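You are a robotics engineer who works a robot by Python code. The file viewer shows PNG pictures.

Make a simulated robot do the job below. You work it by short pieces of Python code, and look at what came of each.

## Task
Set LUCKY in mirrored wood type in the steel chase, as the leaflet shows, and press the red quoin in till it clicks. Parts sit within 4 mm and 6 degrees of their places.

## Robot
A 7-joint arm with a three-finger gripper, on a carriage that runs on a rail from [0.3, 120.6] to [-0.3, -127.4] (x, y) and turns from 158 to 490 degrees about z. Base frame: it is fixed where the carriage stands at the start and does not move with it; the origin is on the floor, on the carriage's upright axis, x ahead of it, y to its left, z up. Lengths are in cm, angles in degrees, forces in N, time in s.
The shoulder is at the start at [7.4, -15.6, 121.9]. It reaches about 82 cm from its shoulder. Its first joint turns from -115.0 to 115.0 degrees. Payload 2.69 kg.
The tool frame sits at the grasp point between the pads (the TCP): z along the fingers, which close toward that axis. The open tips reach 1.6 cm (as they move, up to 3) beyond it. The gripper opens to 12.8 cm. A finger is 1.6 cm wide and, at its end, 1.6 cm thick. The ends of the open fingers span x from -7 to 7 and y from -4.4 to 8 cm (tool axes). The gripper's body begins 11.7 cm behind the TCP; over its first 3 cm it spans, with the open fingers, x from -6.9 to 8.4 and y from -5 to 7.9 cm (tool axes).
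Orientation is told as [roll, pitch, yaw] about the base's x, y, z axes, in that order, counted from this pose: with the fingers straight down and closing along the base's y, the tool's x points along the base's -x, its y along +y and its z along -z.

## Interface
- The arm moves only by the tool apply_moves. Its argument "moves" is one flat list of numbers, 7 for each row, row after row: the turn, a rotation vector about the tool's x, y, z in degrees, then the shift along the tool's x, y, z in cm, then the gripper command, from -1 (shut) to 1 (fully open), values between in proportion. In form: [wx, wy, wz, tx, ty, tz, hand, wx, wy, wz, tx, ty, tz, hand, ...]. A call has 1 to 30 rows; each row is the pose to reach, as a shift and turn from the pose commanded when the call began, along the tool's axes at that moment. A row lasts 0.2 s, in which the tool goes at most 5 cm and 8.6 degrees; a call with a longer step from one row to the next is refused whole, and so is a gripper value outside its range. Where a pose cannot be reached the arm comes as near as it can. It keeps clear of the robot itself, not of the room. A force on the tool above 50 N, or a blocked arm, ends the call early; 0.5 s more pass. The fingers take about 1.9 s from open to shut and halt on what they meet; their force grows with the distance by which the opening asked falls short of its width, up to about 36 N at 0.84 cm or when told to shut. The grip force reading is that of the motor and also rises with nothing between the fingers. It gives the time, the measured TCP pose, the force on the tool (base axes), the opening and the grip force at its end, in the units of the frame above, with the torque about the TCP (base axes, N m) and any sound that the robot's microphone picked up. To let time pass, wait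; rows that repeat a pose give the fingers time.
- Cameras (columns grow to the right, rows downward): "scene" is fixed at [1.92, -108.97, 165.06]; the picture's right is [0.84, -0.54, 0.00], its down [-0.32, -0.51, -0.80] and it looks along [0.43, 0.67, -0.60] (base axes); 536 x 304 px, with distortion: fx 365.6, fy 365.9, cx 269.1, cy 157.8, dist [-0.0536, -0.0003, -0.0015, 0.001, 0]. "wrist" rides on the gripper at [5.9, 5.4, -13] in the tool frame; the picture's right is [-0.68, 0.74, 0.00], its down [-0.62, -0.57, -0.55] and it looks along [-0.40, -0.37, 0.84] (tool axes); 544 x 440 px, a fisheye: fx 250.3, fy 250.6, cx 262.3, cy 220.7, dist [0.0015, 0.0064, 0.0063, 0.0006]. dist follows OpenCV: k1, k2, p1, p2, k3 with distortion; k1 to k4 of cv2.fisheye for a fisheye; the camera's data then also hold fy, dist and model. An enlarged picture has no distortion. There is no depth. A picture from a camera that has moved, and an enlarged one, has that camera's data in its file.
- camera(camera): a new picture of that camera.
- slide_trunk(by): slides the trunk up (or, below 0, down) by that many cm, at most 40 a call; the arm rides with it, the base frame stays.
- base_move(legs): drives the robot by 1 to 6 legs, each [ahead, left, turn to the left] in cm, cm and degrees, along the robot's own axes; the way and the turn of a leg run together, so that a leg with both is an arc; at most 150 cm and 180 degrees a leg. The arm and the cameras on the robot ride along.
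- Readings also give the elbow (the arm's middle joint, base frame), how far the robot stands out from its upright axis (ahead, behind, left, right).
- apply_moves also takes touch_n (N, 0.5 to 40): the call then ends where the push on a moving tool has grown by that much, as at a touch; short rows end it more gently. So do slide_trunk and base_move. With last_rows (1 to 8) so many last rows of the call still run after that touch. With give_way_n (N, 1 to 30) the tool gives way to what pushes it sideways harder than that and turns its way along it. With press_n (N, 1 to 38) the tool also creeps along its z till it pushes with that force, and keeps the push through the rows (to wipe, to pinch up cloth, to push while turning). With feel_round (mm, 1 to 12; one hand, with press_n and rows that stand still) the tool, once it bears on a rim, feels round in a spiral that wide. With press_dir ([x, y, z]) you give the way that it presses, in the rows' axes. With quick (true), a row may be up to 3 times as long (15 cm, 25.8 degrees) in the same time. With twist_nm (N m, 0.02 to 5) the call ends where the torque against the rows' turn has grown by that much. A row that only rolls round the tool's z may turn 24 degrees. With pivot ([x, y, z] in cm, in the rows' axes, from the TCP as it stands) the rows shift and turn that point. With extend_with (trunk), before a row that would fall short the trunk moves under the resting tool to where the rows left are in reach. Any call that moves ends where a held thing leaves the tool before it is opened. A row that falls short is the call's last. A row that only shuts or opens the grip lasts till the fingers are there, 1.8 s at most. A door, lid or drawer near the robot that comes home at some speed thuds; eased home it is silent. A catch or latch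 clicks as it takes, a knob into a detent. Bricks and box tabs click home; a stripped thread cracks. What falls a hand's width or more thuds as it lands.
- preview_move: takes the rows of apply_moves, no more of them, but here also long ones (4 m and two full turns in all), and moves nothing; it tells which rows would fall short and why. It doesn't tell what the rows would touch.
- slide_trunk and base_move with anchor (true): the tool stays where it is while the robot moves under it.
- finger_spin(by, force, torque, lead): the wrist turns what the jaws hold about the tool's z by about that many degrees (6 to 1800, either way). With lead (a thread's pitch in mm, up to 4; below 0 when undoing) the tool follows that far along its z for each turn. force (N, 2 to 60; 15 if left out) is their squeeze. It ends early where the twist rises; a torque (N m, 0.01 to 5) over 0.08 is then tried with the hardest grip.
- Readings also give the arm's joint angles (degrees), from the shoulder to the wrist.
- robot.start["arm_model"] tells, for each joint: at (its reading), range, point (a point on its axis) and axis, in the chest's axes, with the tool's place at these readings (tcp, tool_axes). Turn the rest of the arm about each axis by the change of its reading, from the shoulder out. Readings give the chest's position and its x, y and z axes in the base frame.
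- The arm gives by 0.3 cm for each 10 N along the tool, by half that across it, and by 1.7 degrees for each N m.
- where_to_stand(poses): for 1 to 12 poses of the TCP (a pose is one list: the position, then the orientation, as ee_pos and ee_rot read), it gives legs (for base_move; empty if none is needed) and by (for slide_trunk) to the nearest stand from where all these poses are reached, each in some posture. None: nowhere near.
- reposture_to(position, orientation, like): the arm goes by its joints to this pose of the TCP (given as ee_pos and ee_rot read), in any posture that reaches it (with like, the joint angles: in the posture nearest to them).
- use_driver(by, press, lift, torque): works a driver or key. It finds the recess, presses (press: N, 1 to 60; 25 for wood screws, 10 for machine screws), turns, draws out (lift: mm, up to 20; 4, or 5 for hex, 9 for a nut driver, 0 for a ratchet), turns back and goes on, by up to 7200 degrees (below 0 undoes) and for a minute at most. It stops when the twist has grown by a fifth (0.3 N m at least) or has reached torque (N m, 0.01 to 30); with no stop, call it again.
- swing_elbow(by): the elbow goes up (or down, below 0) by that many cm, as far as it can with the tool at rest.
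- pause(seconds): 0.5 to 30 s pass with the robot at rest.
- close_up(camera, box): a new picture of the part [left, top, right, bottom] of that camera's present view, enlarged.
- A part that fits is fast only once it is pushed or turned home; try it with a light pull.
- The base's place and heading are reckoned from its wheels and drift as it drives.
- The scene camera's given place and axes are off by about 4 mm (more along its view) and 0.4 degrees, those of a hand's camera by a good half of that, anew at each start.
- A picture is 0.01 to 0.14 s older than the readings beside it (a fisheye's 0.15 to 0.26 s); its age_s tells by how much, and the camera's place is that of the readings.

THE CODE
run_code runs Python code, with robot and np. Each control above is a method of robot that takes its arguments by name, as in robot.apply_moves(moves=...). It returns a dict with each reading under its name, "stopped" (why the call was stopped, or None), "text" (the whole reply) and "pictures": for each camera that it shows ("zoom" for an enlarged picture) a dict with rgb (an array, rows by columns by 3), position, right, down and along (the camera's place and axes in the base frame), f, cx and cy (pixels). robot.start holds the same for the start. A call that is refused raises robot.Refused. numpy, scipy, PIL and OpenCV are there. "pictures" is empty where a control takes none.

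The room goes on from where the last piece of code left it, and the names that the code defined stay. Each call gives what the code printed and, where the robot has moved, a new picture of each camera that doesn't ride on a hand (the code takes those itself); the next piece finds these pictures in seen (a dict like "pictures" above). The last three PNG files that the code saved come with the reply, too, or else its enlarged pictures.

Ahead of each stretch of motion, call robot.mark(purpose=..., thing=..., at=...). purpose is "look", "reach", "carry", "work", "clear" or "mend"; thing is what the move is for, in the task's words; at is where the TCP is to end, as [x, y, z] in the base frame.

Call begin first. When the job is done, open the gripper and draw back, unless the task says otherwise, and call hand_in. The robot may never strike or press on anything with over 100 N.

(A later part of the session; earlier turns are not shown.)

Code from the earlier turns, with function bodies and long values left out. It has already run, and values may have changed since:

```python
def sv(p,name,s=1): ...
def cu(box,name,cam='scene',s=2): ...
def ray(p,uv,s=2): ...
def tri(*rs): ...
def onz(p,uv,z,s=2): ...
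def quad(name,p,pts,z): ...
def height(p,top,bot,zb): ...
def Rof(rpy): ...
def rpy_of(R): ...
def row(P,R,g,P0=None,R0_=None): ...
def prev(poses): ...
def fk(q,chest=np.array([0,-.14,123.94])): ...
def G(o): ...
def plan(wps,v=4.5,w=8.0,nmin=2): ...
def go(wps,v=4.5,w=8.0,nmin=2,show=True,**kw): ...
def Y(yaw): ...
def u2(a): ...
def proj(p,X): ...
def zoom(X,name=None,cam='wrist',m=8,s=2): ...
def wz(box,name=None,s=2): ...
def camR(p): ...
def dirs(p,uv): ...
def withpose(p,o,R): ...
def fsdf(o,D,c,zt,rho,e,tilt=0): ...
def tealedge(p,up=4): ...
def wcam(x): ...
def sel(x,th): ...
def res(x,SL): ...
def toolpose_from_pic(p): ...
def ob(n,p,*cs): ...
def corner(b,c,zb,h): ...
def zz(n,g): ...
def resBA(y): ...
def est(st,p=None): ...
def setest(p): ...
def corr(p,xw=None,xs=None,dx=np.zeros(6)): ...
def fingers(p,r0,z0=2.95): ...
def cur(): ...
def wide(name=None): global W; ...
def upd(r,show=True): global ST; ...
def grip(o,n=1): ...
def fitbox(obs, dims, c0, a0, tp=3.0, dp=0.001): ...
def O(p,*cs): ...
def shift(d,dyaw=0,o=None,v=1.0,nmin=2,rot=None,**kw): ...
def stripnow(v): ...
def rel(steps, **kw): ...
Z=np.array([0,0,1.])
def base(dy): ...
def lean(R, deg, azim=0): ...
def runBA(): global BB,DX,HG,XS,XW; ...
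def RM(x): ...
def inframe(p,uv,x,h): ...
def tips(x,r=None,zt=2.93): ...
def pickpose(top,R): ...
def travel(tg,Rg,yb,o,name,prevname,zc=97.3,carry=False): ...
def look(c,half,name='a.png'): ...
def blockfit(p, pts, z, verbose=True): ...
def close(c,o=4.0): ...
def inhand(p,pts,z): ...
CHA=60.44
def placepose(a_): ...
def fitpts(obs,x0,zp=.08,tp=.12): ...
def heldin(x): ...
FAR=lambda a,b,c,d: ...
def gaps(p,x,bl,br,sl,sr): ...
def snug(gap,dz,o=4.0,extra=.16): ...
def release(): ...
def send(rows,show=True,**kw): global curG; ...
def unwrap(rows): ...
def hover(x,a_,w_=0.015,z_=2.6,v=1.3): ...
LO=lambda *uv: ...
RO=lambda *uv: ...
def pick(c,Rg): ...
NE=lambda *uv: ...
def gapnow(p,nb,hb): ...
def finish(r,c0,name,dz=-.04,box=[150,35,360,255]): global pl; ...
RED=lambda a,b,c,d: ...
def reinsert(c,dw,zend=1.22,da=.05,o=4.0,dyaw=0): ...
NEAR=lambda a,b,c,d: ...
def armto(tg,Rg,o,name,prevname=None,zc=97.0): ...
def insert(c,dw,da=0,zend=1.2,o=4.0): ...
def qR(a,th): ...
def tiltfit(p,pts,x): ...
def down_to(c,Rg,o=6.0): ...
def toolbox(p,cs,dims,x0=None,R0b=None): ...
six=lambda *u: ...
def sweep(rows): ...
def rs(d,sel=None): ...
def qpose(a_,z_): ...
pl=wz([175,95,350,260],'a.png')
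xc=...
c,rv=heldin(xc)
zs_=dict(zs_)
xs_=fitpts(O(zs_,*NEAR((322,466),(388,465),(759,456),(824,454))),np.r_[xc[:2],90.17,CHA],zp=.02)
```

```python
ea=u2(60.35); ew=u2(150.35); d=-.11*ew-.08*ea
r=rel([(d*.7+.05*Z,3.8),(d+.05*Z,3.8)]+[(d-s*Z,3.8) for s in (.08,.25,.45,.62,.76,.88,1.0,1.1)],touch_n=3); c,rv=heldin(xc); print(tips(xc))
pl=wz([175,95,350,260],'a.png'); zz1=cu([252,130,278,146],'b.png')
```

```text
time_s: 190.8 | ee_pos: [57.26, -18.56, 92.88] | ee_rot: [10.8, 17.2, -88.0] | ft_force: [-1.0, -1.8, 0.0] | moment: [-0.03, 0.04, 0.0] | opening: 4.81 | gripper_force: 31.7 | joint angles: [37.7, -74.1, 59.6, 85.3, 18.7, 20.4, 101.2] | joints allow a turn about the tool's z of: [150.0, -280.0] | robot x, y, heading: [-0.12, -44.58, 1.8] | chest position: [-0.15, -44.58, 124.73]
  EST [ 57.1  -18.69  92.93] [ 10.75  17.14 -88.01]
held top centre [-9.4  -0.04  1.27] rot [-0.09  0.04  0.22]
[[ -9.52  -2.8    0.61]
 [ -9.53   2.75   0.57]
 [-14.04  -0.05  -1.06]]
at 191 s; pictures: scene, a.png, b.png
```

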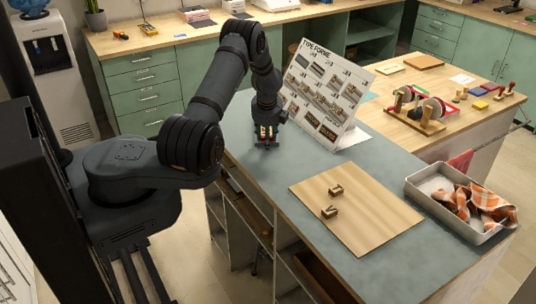

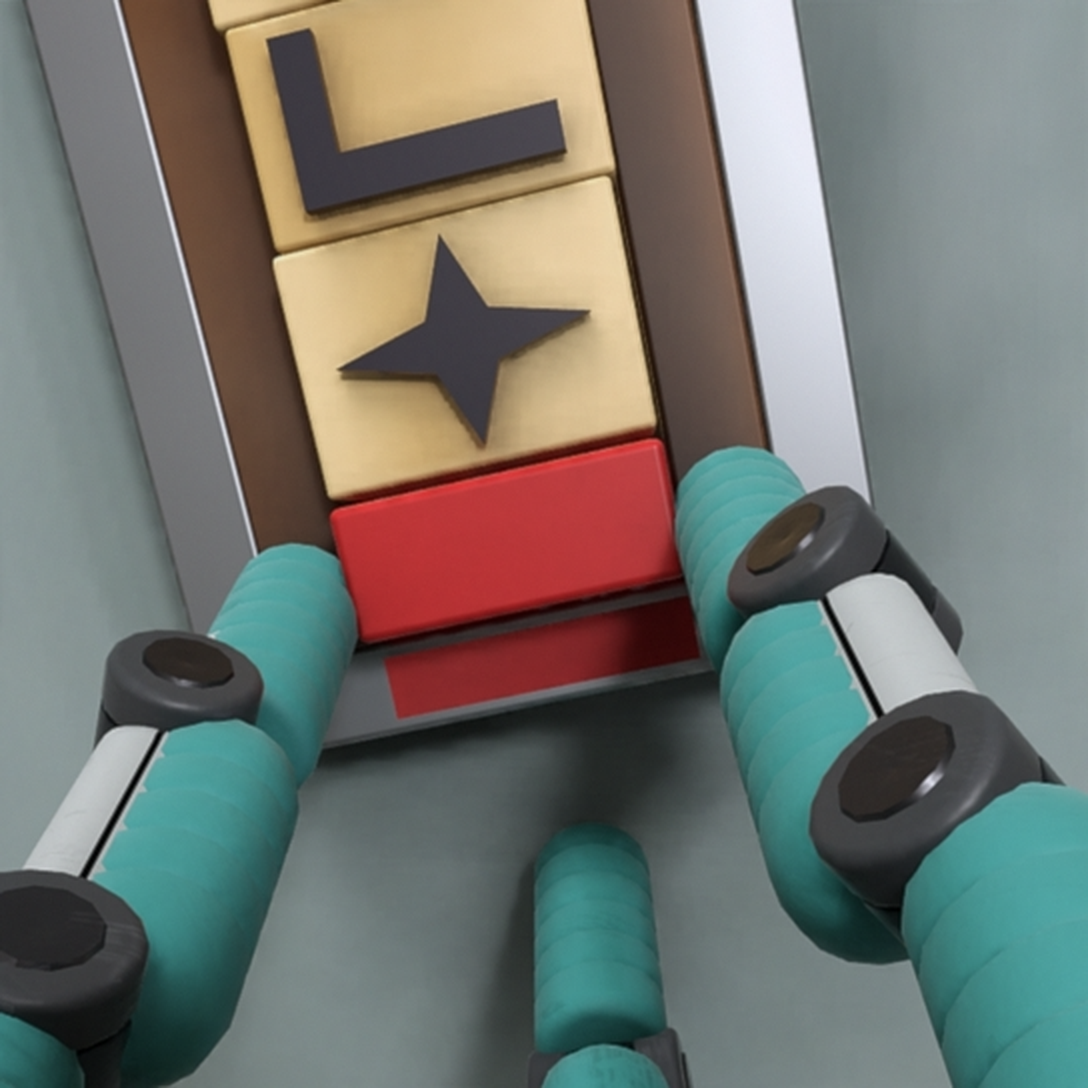

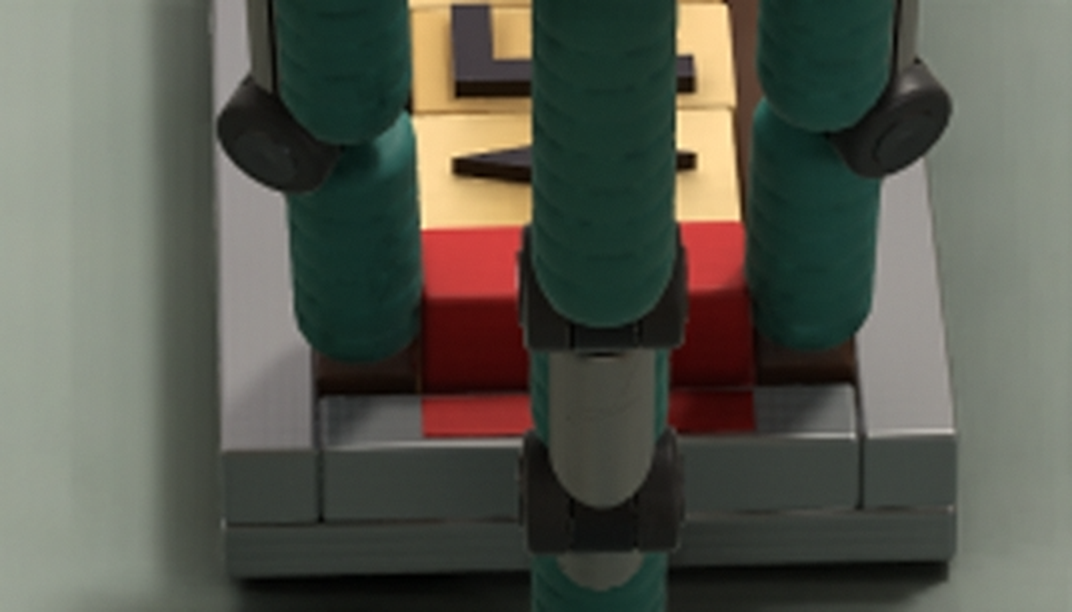

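```python
robot.mark(purpose='work',thing='red quoin',at=[float(v) for v in cur()[0]-.2*Z])
d=-.09*ea
r=rel([(d-s*Z,3.8) for s in (.04,.14,.25,.36,.47,.58,.69,.8)],touch_n=18); c,rv=heldin(xc); print(tips(xc))
pl=wz([175,95,350,260],'a.png'); zz1=cu([252,130,278,146],'b.png')
```

```text
time_s: 192.7 | ee_pos: [57.15, -18.63, 92.74] | ee_rot: [11.3, 17.8, -87.7] | ft_force: [-1.1, -1.5, 12.7] | moment: [0.25, 0.08, 0.02] | opening: 4.81 | gripper_force: 31.7 | joint angles: [39.3, -75.5, 60.4, 84.4, 20.9, 19.9, 99.1] | joints allow a turn about the tool's z of: [160.0, -280.0] | robot x, y, heading: [-0.12, -44.58, 1.8] | chest position: [-0.36, -44.66, 124.62] | heard: snap
  EST [ 57.07 -18.75  92.71] [ 11.24  17.83 -87.76]
held top centre [-9.45 -0.05  1.08] rot [-0.13 -0.79  0.32]
[[ -9.55  -2.8    0.42]
 [ -9.57   2.75   0.38]
 [-14.05  -0.06  -1.32]]
at 193 s; pictures: scene, a.png, b.png
```

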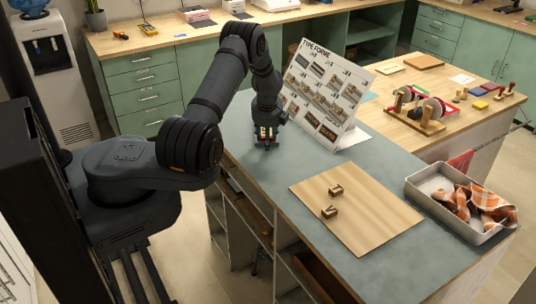

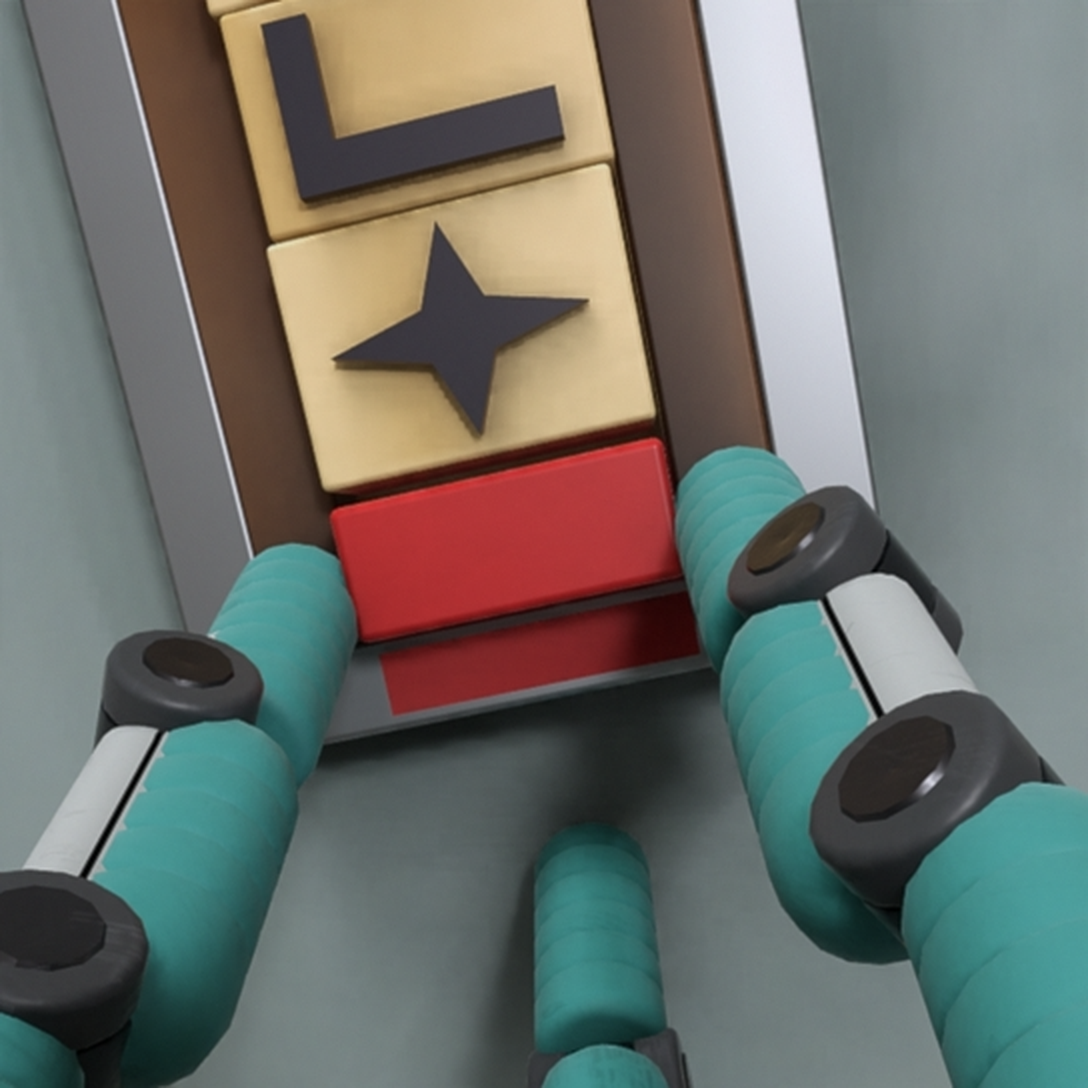

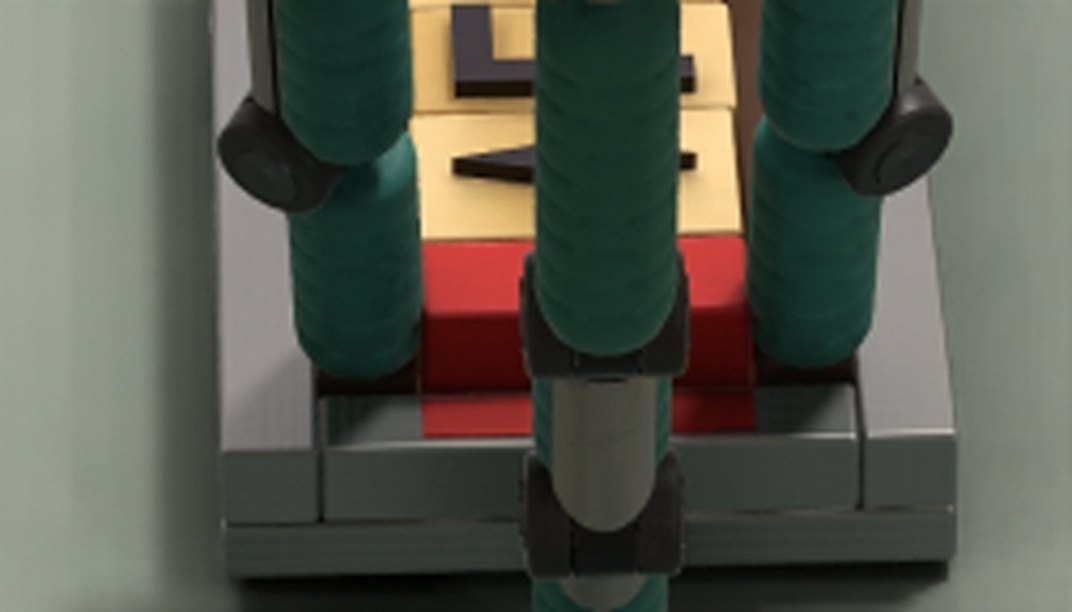

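```python
r=rel([(s*Z,3.8) for s in (.3,.55,.7,.8,.8,.8)]); c,rv=heldin(xc)
zz1=cu([252,130,278,146],'b.png')
```

```text
time_s: 194.0 | ee_pos: [57.16, -18.61, 92.77] | ee_rot: [10.9, 17.3, -87.9] | ft_force: [0.8, -0.4, 0.4] | mean force: [-0.19, -0.39, 0.13] | moment: [0.09, 0.05, 0.02] | opening: 4.81 | gripper_force: 31.6 | joint angles: [38.3, -74.6, 59.8, 85.2, 19.7, 20.2, 100.2] | joints allow a turn about the tool's z of: [150.0, -280.0] | robot x, y, heading: [-0.12, -44.57, 1.8] | chest position: [-0.13, -44.54, 124.66]
  EST [ 57.09 -18.75  92.79] [ 10.81  17.34 -87.91]
held top centre [-9.46 -0.06  1.14] rot [-0.04 -0.16  0.3 ]
at 194 s; pictures: scene, b.png
```

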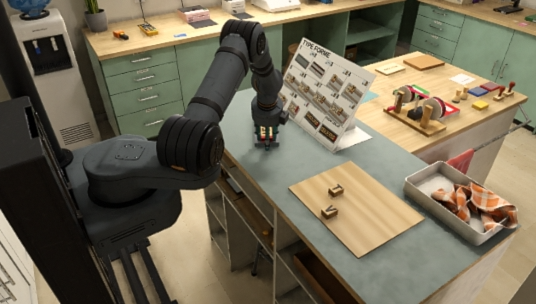

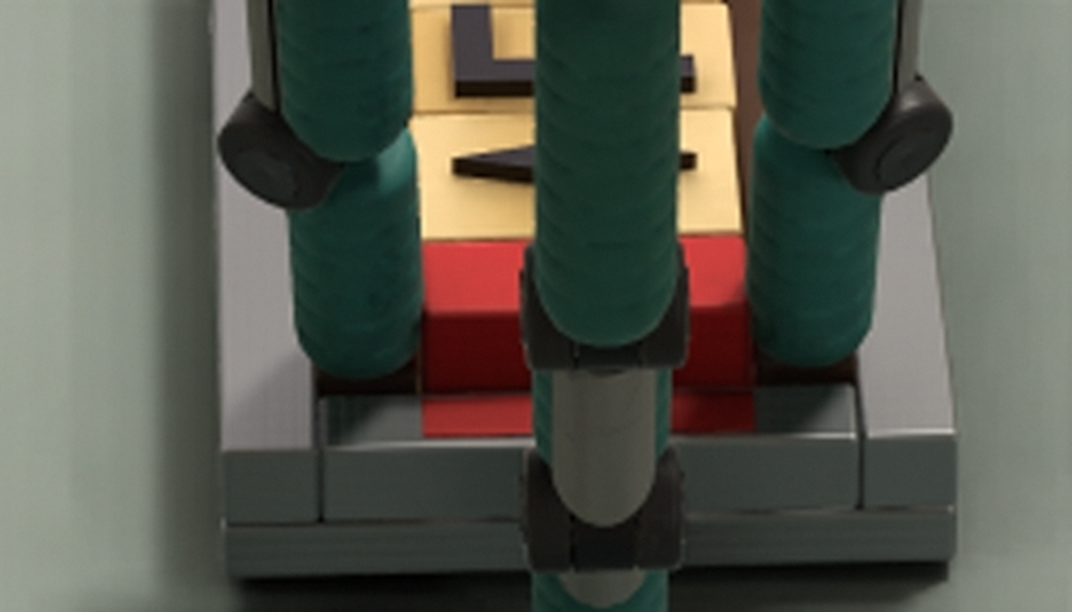

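```python
r=rel([(s*Z,3.8) for s in (.12,.22,.22,.22)]); c,rv=heldin(xc)
zz1=cu([252,130,278,146],'b.png')
```

```text
time_s: 194.9 | ee_pos: [57.17, -18.54, 93.05] | ee_rot: [10.8, 17.3, -88.0] | ft_force: [-1.0, -0.4, 0.7] | mean force: [-0.8, -0.51, -0.29] | moment: [-0.04, 0.06, 0.01] | opening: 4.81 | gripper_force: 31.4 | joint angles: [37.8, -74.1, 59.4, 85.5, 19.0, 20.3, 100.9] | joints allow a turn about the tool's z of: [150.0, -280.0] | robot x, y, heading: [-0.12, -44.57, 1.8] | chest position: [-0.14, -44.54, 124.66] | heard: pop
  EST [ 57.1  -18.72  93.  ] [ 10.82  17.23 -88.  ]
held top centre [-9.42 -0.06  1.34] rot [-0.1  -0.07  0.21]
at 195 s; pictures: scene, b.png
```

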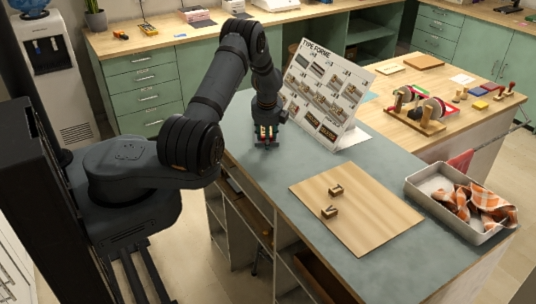

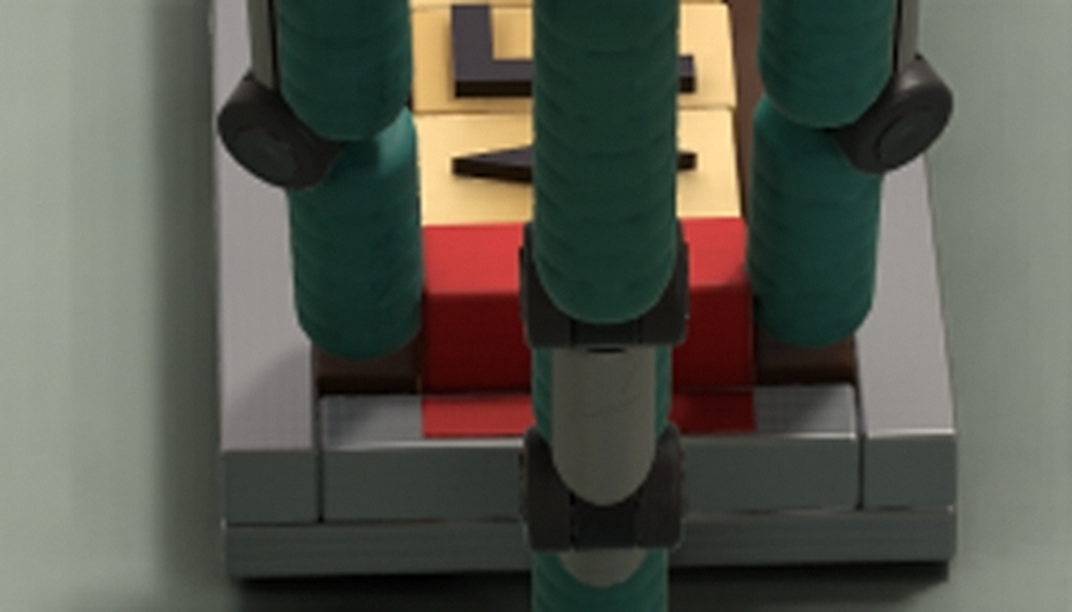

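```python
robot.mark(purpose='mend',thing='red quoin',at=[float(v) for v in cur()[0]-.25*Z])
d=-.06*ea+.02*ew
r=rel([(.4*Z,3.8),(.7*Z,3.8),(.7*Z,3.8)]+[(d+s*Z,3.8) for s in (.3,0,-.15,-.3,-.45,-.6,-.75,-.9,-1.05,-1.2,-1.3)],touch_n=24); c,rv=heldin(xc); print(tips(xc))
pl=wz([175,95,350,260],'a.png'); zz1=cu([252,130,278,146],'b.png')
```

```text
time_s: 197.9 | ee_pos: [56.99, -18.69, 92.66] | ee_rot: [11.5, 18.1, -87.7] | ft_force: [-3.4, -2.8, 17.2] | moment: [0.29, 0.01, 0.09] | opening: 4.81 | gripper_force: 31.5 | joint angles: [39.5, -75.6, 60.6, 84.4, 21.9, 19.6, 98.3] | joints allow a turn about the tool's z of: [160.0, -280.0] | robot x, y, heading: [-0.12, -44.57, 1.8] | chest position: [-0.53, -44.62, 124.79] | heard: snap
  EST [ 56.97 -18.8   92.76] [ 11.41  18.02 -87.75]
held top centre [-9.53  0.01  1.14] rot [-0.16 -1.05  0.28]
[[ -9.63  -2.74   0.48]
 [ -9.65   2.81   0.44]
 [-14.12   0.    -1.28]]
at 198 s; pictures: scene, a.png, b.png
```

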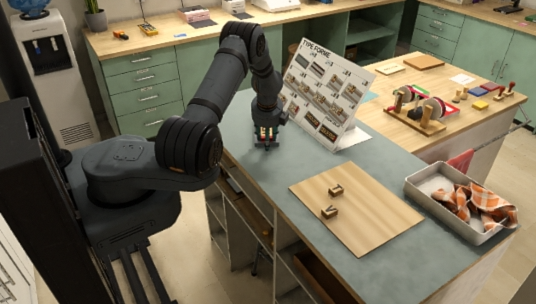

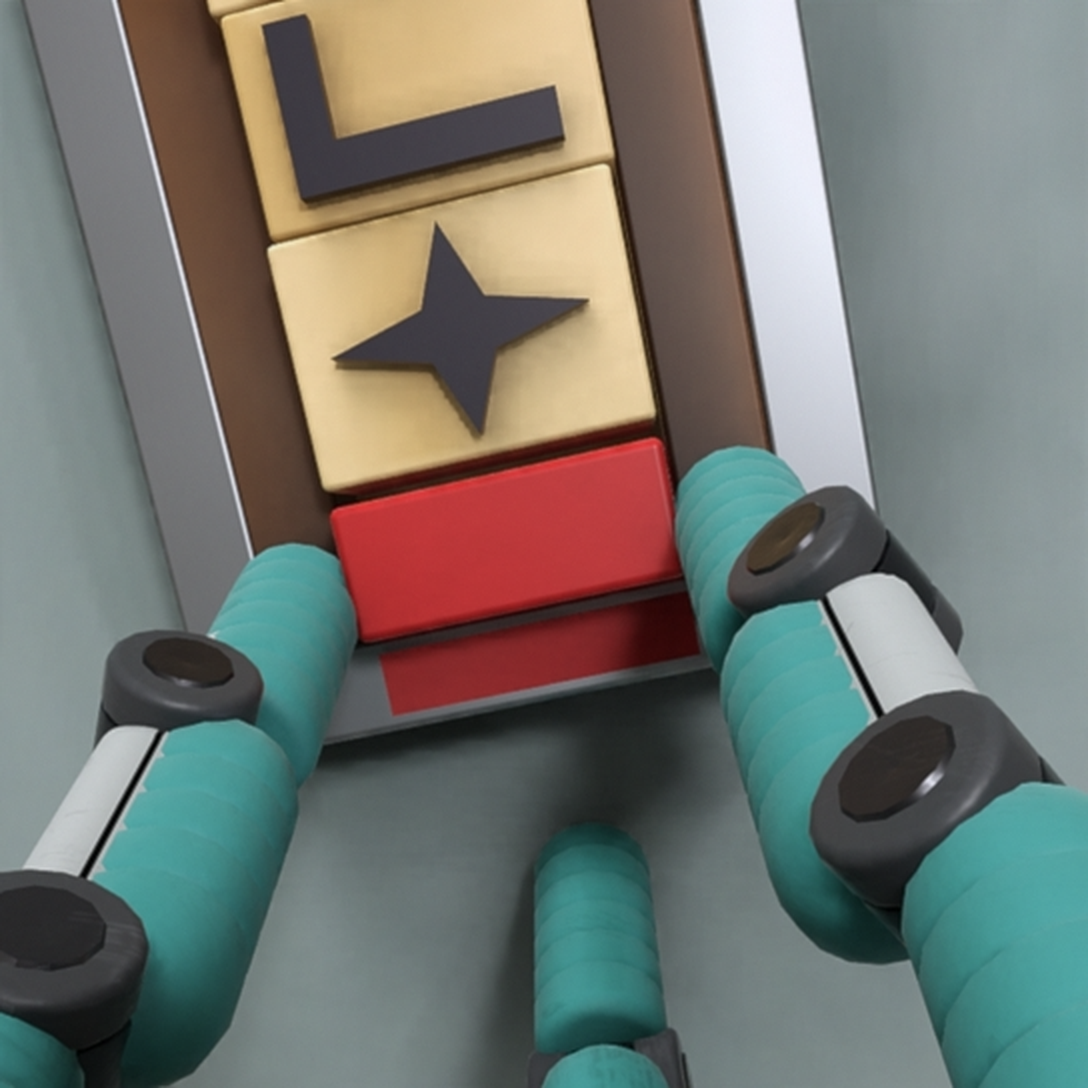

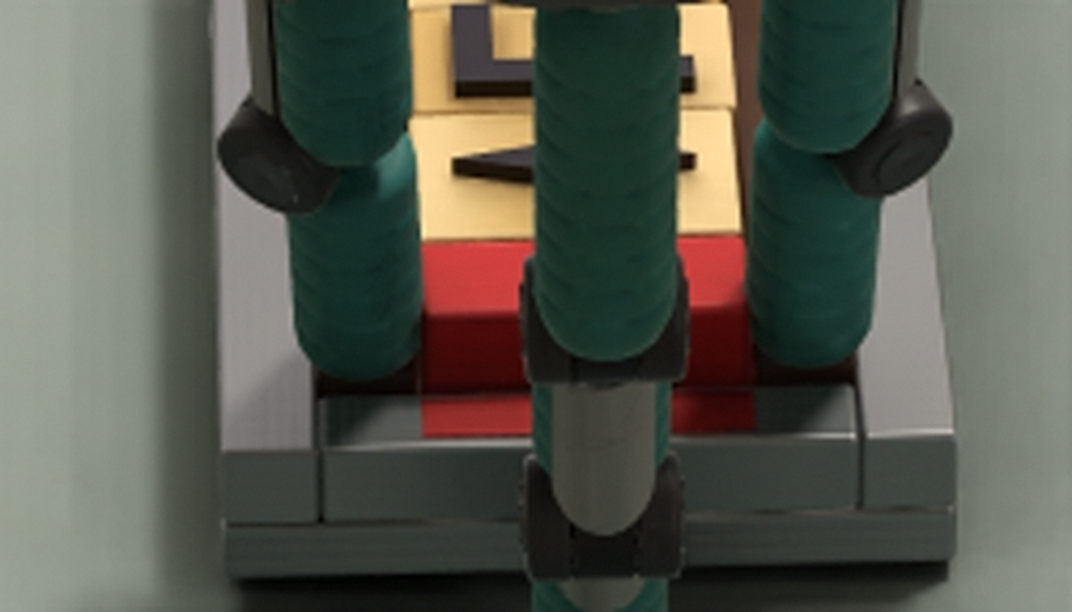

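```python
robot.mark(purpose='work',thing='red quoin',at=[float(v) for v in cur()[0]])
r=rel([(s*Z,3.8) for s in (.4,.75,.95,1.08,1.15,1.15,1.15)]); c,rv=heldin(xc)
zz1=cu([252,130,278,146],'b.png')
```

```text
time_s: 199.6 | ee_pos: [57.02, -18.73, 92.96] | ee_rot: [10.9, 17.2, -88.0] | ft_force: [0.4, -0.2, -0.6] | mean force: [0.52, -0.03, -0.27] | moment: [-0.03, -0.02, -0.06] | opening: 4.81 | gripper_force: 31.8 | joint angles: [37.7, -74.1, 59.2, 86.0, 19.5, 19.8, 100.7] | joints allow a turn about the tool's z of: [150.0, -280.0] | robot x, y, heading: [-0.12, -44.57, 1.8] | chest position: [-0.15, -44.5, 124.56] | heard: pop
  EST [ 56.99 -18.75  92.98] [ 10.93  17.22 -87.98]
held top centre [-9.5   0.01  1.32] rot [-0.2  -0.12  0.2 ]
at 200 s; pictures: scene, b.png
```

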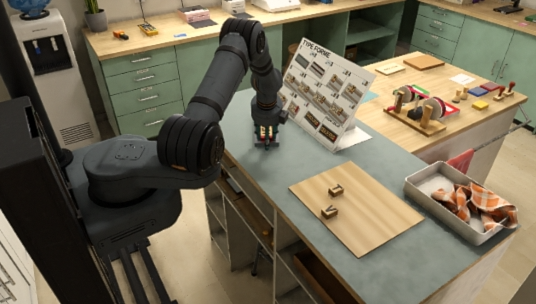

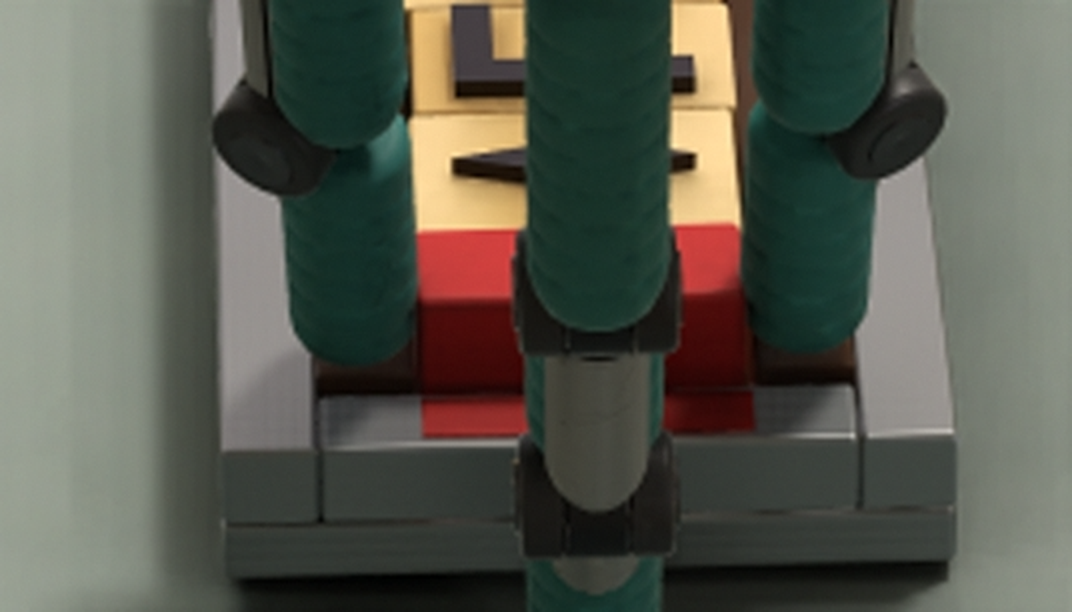

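```python
robot.mark(purpose='mend',thing='red quoin',at=[float(v) for v in cur()[0]-.2*Z])
d=-.05*ew-.02*ea
r=rel([(.4*Z,3.8),(.7*Z,3.8),(.7*Z,3.8)]+[(d+s*Z,3.8) for s in (.3,0,-.15,-.3,-.5,-.7,-.9,-1.1,-1.3,-1.45,-1.45,-1.0,-.7,-.5,-.5,-.5)]); c,rv=heldin(xc); print(tips(xc))
zz1=cu([252,130,278,146],'b.png')
```

```text
time_s: 203.5 | ee_pos: [57.18, -18.61, 92.78] | ee_rot: [11.1, 17.8, -87.8] | ft_force: [-1.7, 0.8, 7.6] | mean force: [-1.58, 0.82, 6.49] | moment: [0.23, 0.03, 0.01] | opening: 4.81 | gripper_force: 31.3 | joint angles: [38.7, -74.8, 60.0, 85.3, 21.7, 19.6, 98.4] | joints allow a turn about the tool's z of: [160.0, -280.0] | robot x, y, heading: [-0.12, -44.57, 1.8] | chest position: [-0.21, -44.55, 124.74] | heard: snap
  EST [ 57.12 -18.79  92.78] [ 11.1   17.78 -87.79]
held top centre [-9.46 -0.11  1.15] rot [-0.04 -0.68  0.33]
[[ -9.56  -2.86   0.49]
 [ -9.59   2.69   0.45]
 [-14.07  -0.12  -1.24]]
at 204 s; pictures: scene, b.png
```

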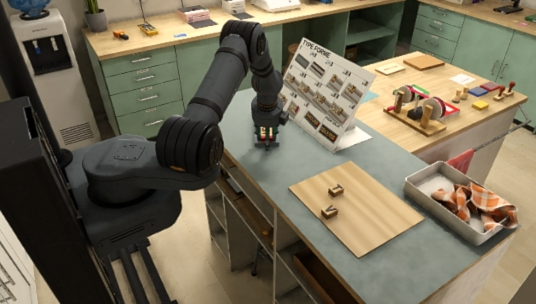

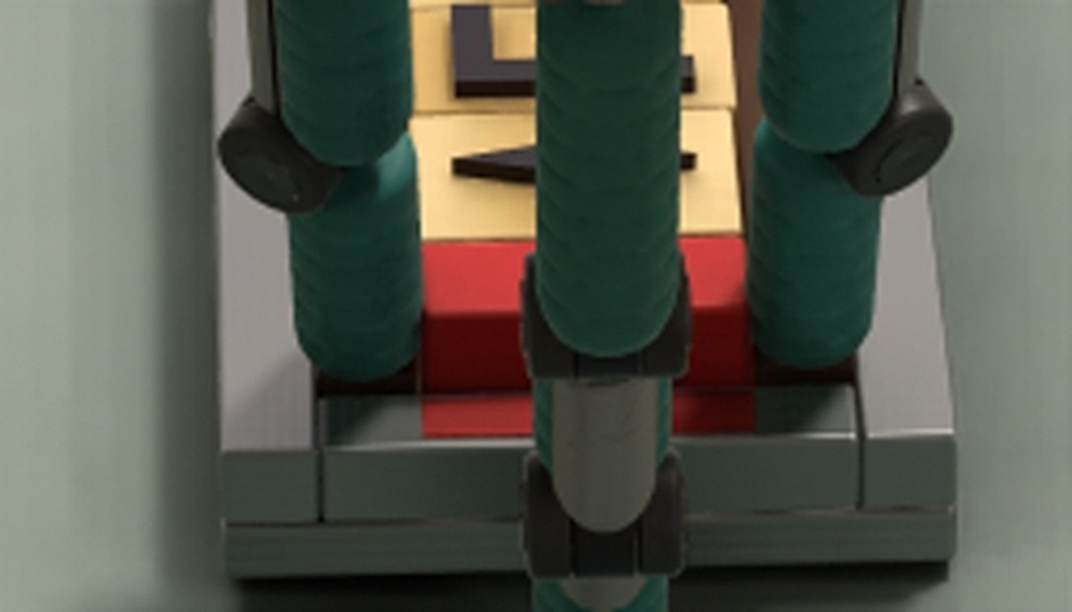

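```python
robot.mark(purpose='work',thing='red quoin',at=[float(v) for v in cur()[0]])
r=rel([(s*Z+.03*ew,3.8) for s in (.15,.28,.28,.28)]); c,rv=heldin(xc)
```

```text
time_s: 204.4 | ee_pos: [57.18, -18.6, 92.8] | ee_rot: [11.0, 17.5, -87.9] | ft_force: [1.2, 1.7, 1.2] | mean force: [0.45, 1.3, 2.06] | moment: [0.13, 0.02, 0.01] | opening: 4.81 | gripper_force: 31.8 | joint angles: [38.1, -74.3, 59.7, 85.7, 21.0, 19.5, 99.1] | joints allow a turn about the tool's z of: [160.0, -280.0] | robot x, y, heading: [-0.12, -44.57, 1.8] | chest position: [-0.12, -44.53, 124.72]
  EST [ 57.11 -18.75  92.78] [ 10.99  17.5  -87.85]
held top centre [-9.43 -0.08  1.14] rot [-0.1  -0.39  0.3 ]
at 204 s; pictures: scene
```

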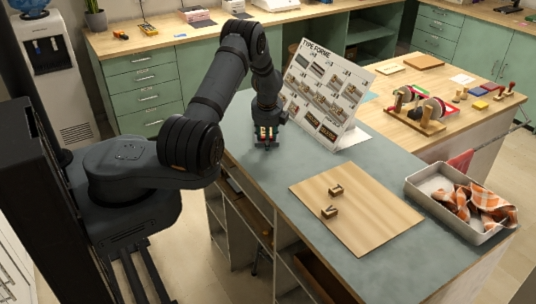

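```python
r=rel([(s*Z+s*.3*ea,3.8) for s in (.09,.17,.17,.17,.17)]); c,rv=heldin(xc)
zz1=cu([252,130,278,146],'b.png')
```

```text
time_s: 205.5 | ee_pos: [57.19, -18.59, 92.81] | ee_rot: [10.7, 17.3, -88.1] | ft_force: [0.9, 0.6, -2.3] | mean force: [0.51, 0.64, -1.64] | moment: [0.03, 0.03, 0.01] | opening: 4.81 | gripper_force: 32.2 | joint angles: [37.4, -73.7, 59.5, 86.0, 20.3, 19.8, 99.7] | joints allow a turn about the tool's z of: [150.0, -280.0] | robot x, y, heading: [-0.12, -44.57, 1.8] | chest position: [-0.1, -44.53, 124.72]
  EST [ 57.05 -18.74  92.79] [ 10.69  17.26 -87.97]
held top centre [-9.47 -0.02  1.13] rot [ 0.02 -0.04  0.27]
at 206 s; pictures: scene, b.png
```

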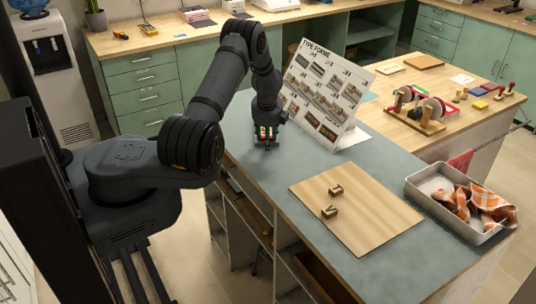

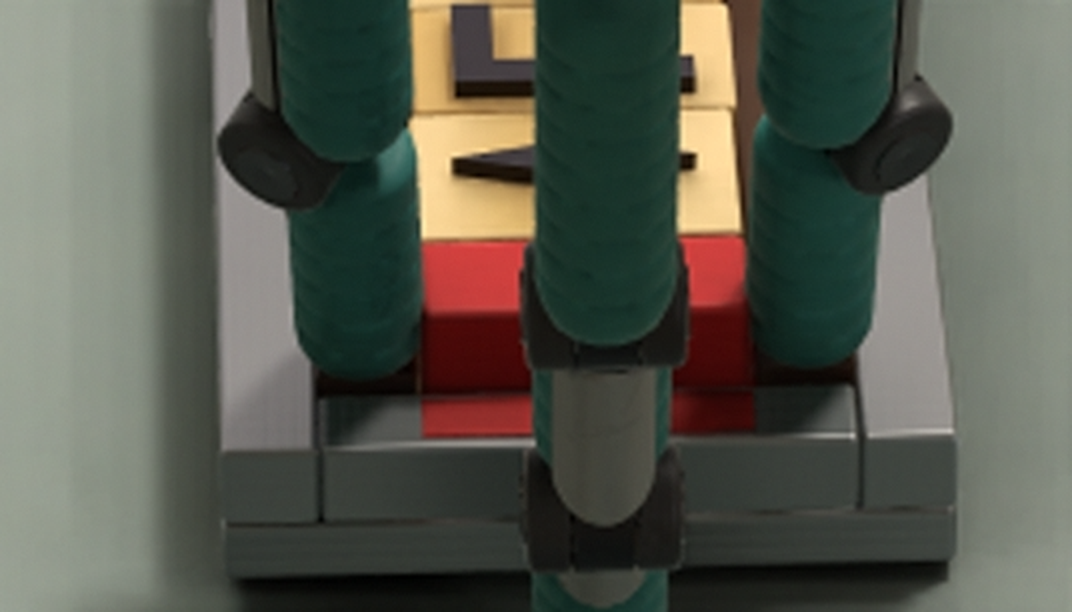

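```python
P,R=cur(); E=P+11*Z+1.0*ea
robot.mark(purpose='clear',thing='red quoin',at=[float(v) for v in E])
r=rel([(-.1*Z,3.8),(-.1*Z,5.8)])
if 'pop' not in r['text']:
    P,R=cur(); go([(P+2.5*Z,R,5.8),(E,R,12.8)],v=2.5)
    wide(); fin=zoom(np.array([xc[:3]+RM(xc)@[i*12.5,j*5,0] for i in (1,-1) for j in (1,-1)]),'a.png',m=2)
    zfin=dict(cu([225,103,310,152],'b.png')); zfin['cam']='scene'; cu([280,155,440,280],'c.png',s=1)
```

```text
time_s: 206.2 | ee_pos: [57.2, -18.56, 92.83] | ee_rot: [10.7, 17.3, -88.0] | ft_force: [0.5, 0.1, 0.3] | moment: [0.01, -0.01, 0.03] | opening: 5.75 | gripper_force: 0.0 | joint angles: [37.4, -73.6, 59.5, 85.9, 20.3, 19.9, 99.7] | joints allow a turn about the tool's z of: [160.0, -280.0] | robot x, y, heading: [-0.12, -44.57, 1.8] | chest position: [-0.12, -44.53, 124.72]
  EST [ 57.07 -18.72  92.82] [ 10.69  17.29 -87.98]
time_s: 207.9 | ee_pos: [57.37, -17.91, 103.81] | ee_rot: [11.0, 17.2, -87.9] | ft_force: [-0.1, -0.1, 0.0] | moment: [0.0, 0.03, 0.02] | opening: 12.73 | gripper_force: 0.1 | joint angles: [31.7, -67.9, 43.3, 89.0, 6.0, 34.1, 107.3] | joints allow a turn about the tool's z of: [100.0, -280.0] | robot x, y, heading: [-0.12, -44.57, 1.8] | chest position: [-0.1, -44.46, 124.65]
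  EST [ 57.34 -17.96 103.8 ] [ 10.97  17.24 -87.83]
at 208 s; pictures: scene, a.png, b.png, c.png
```

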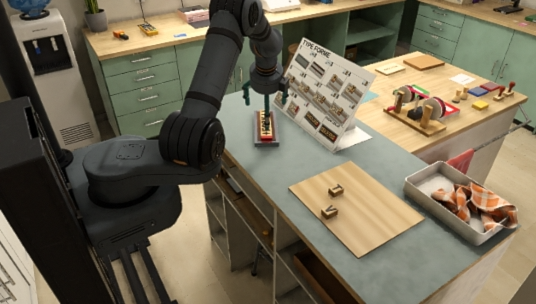

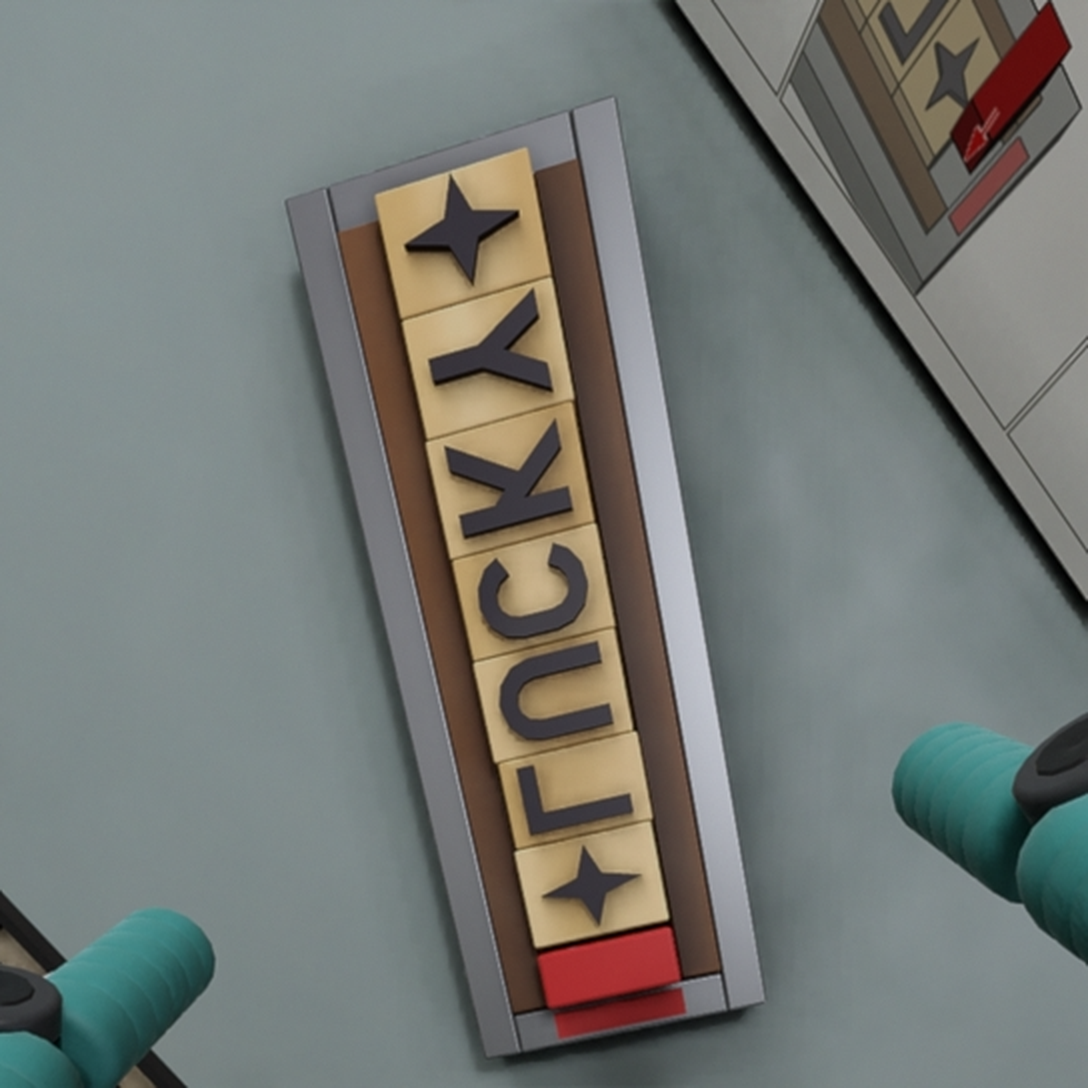

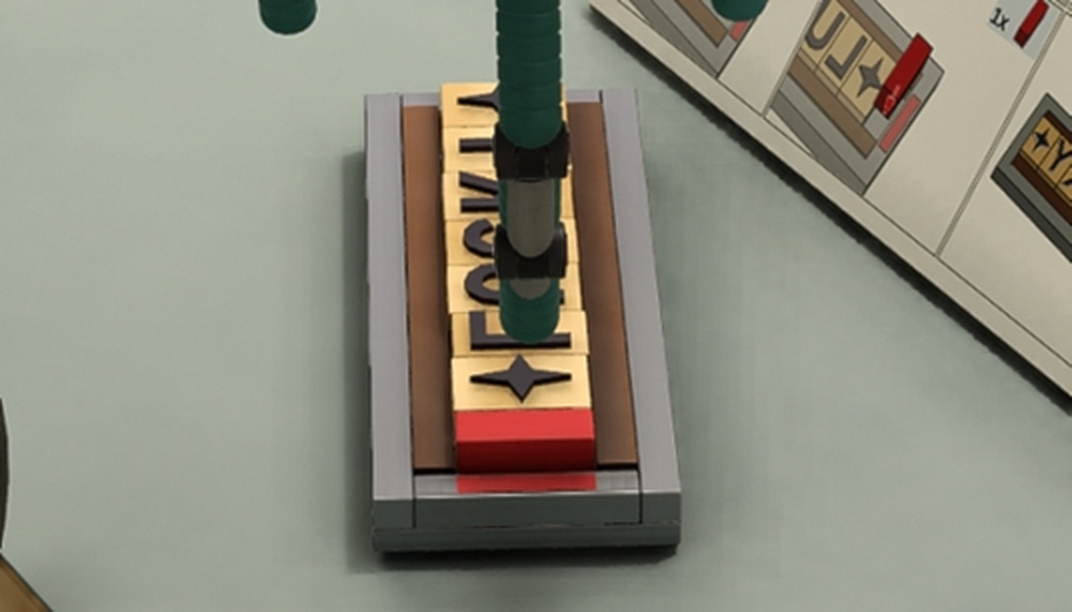

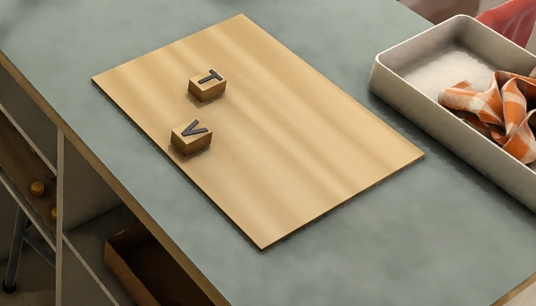

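Request:
hand_in()

```text
Handed in.
```

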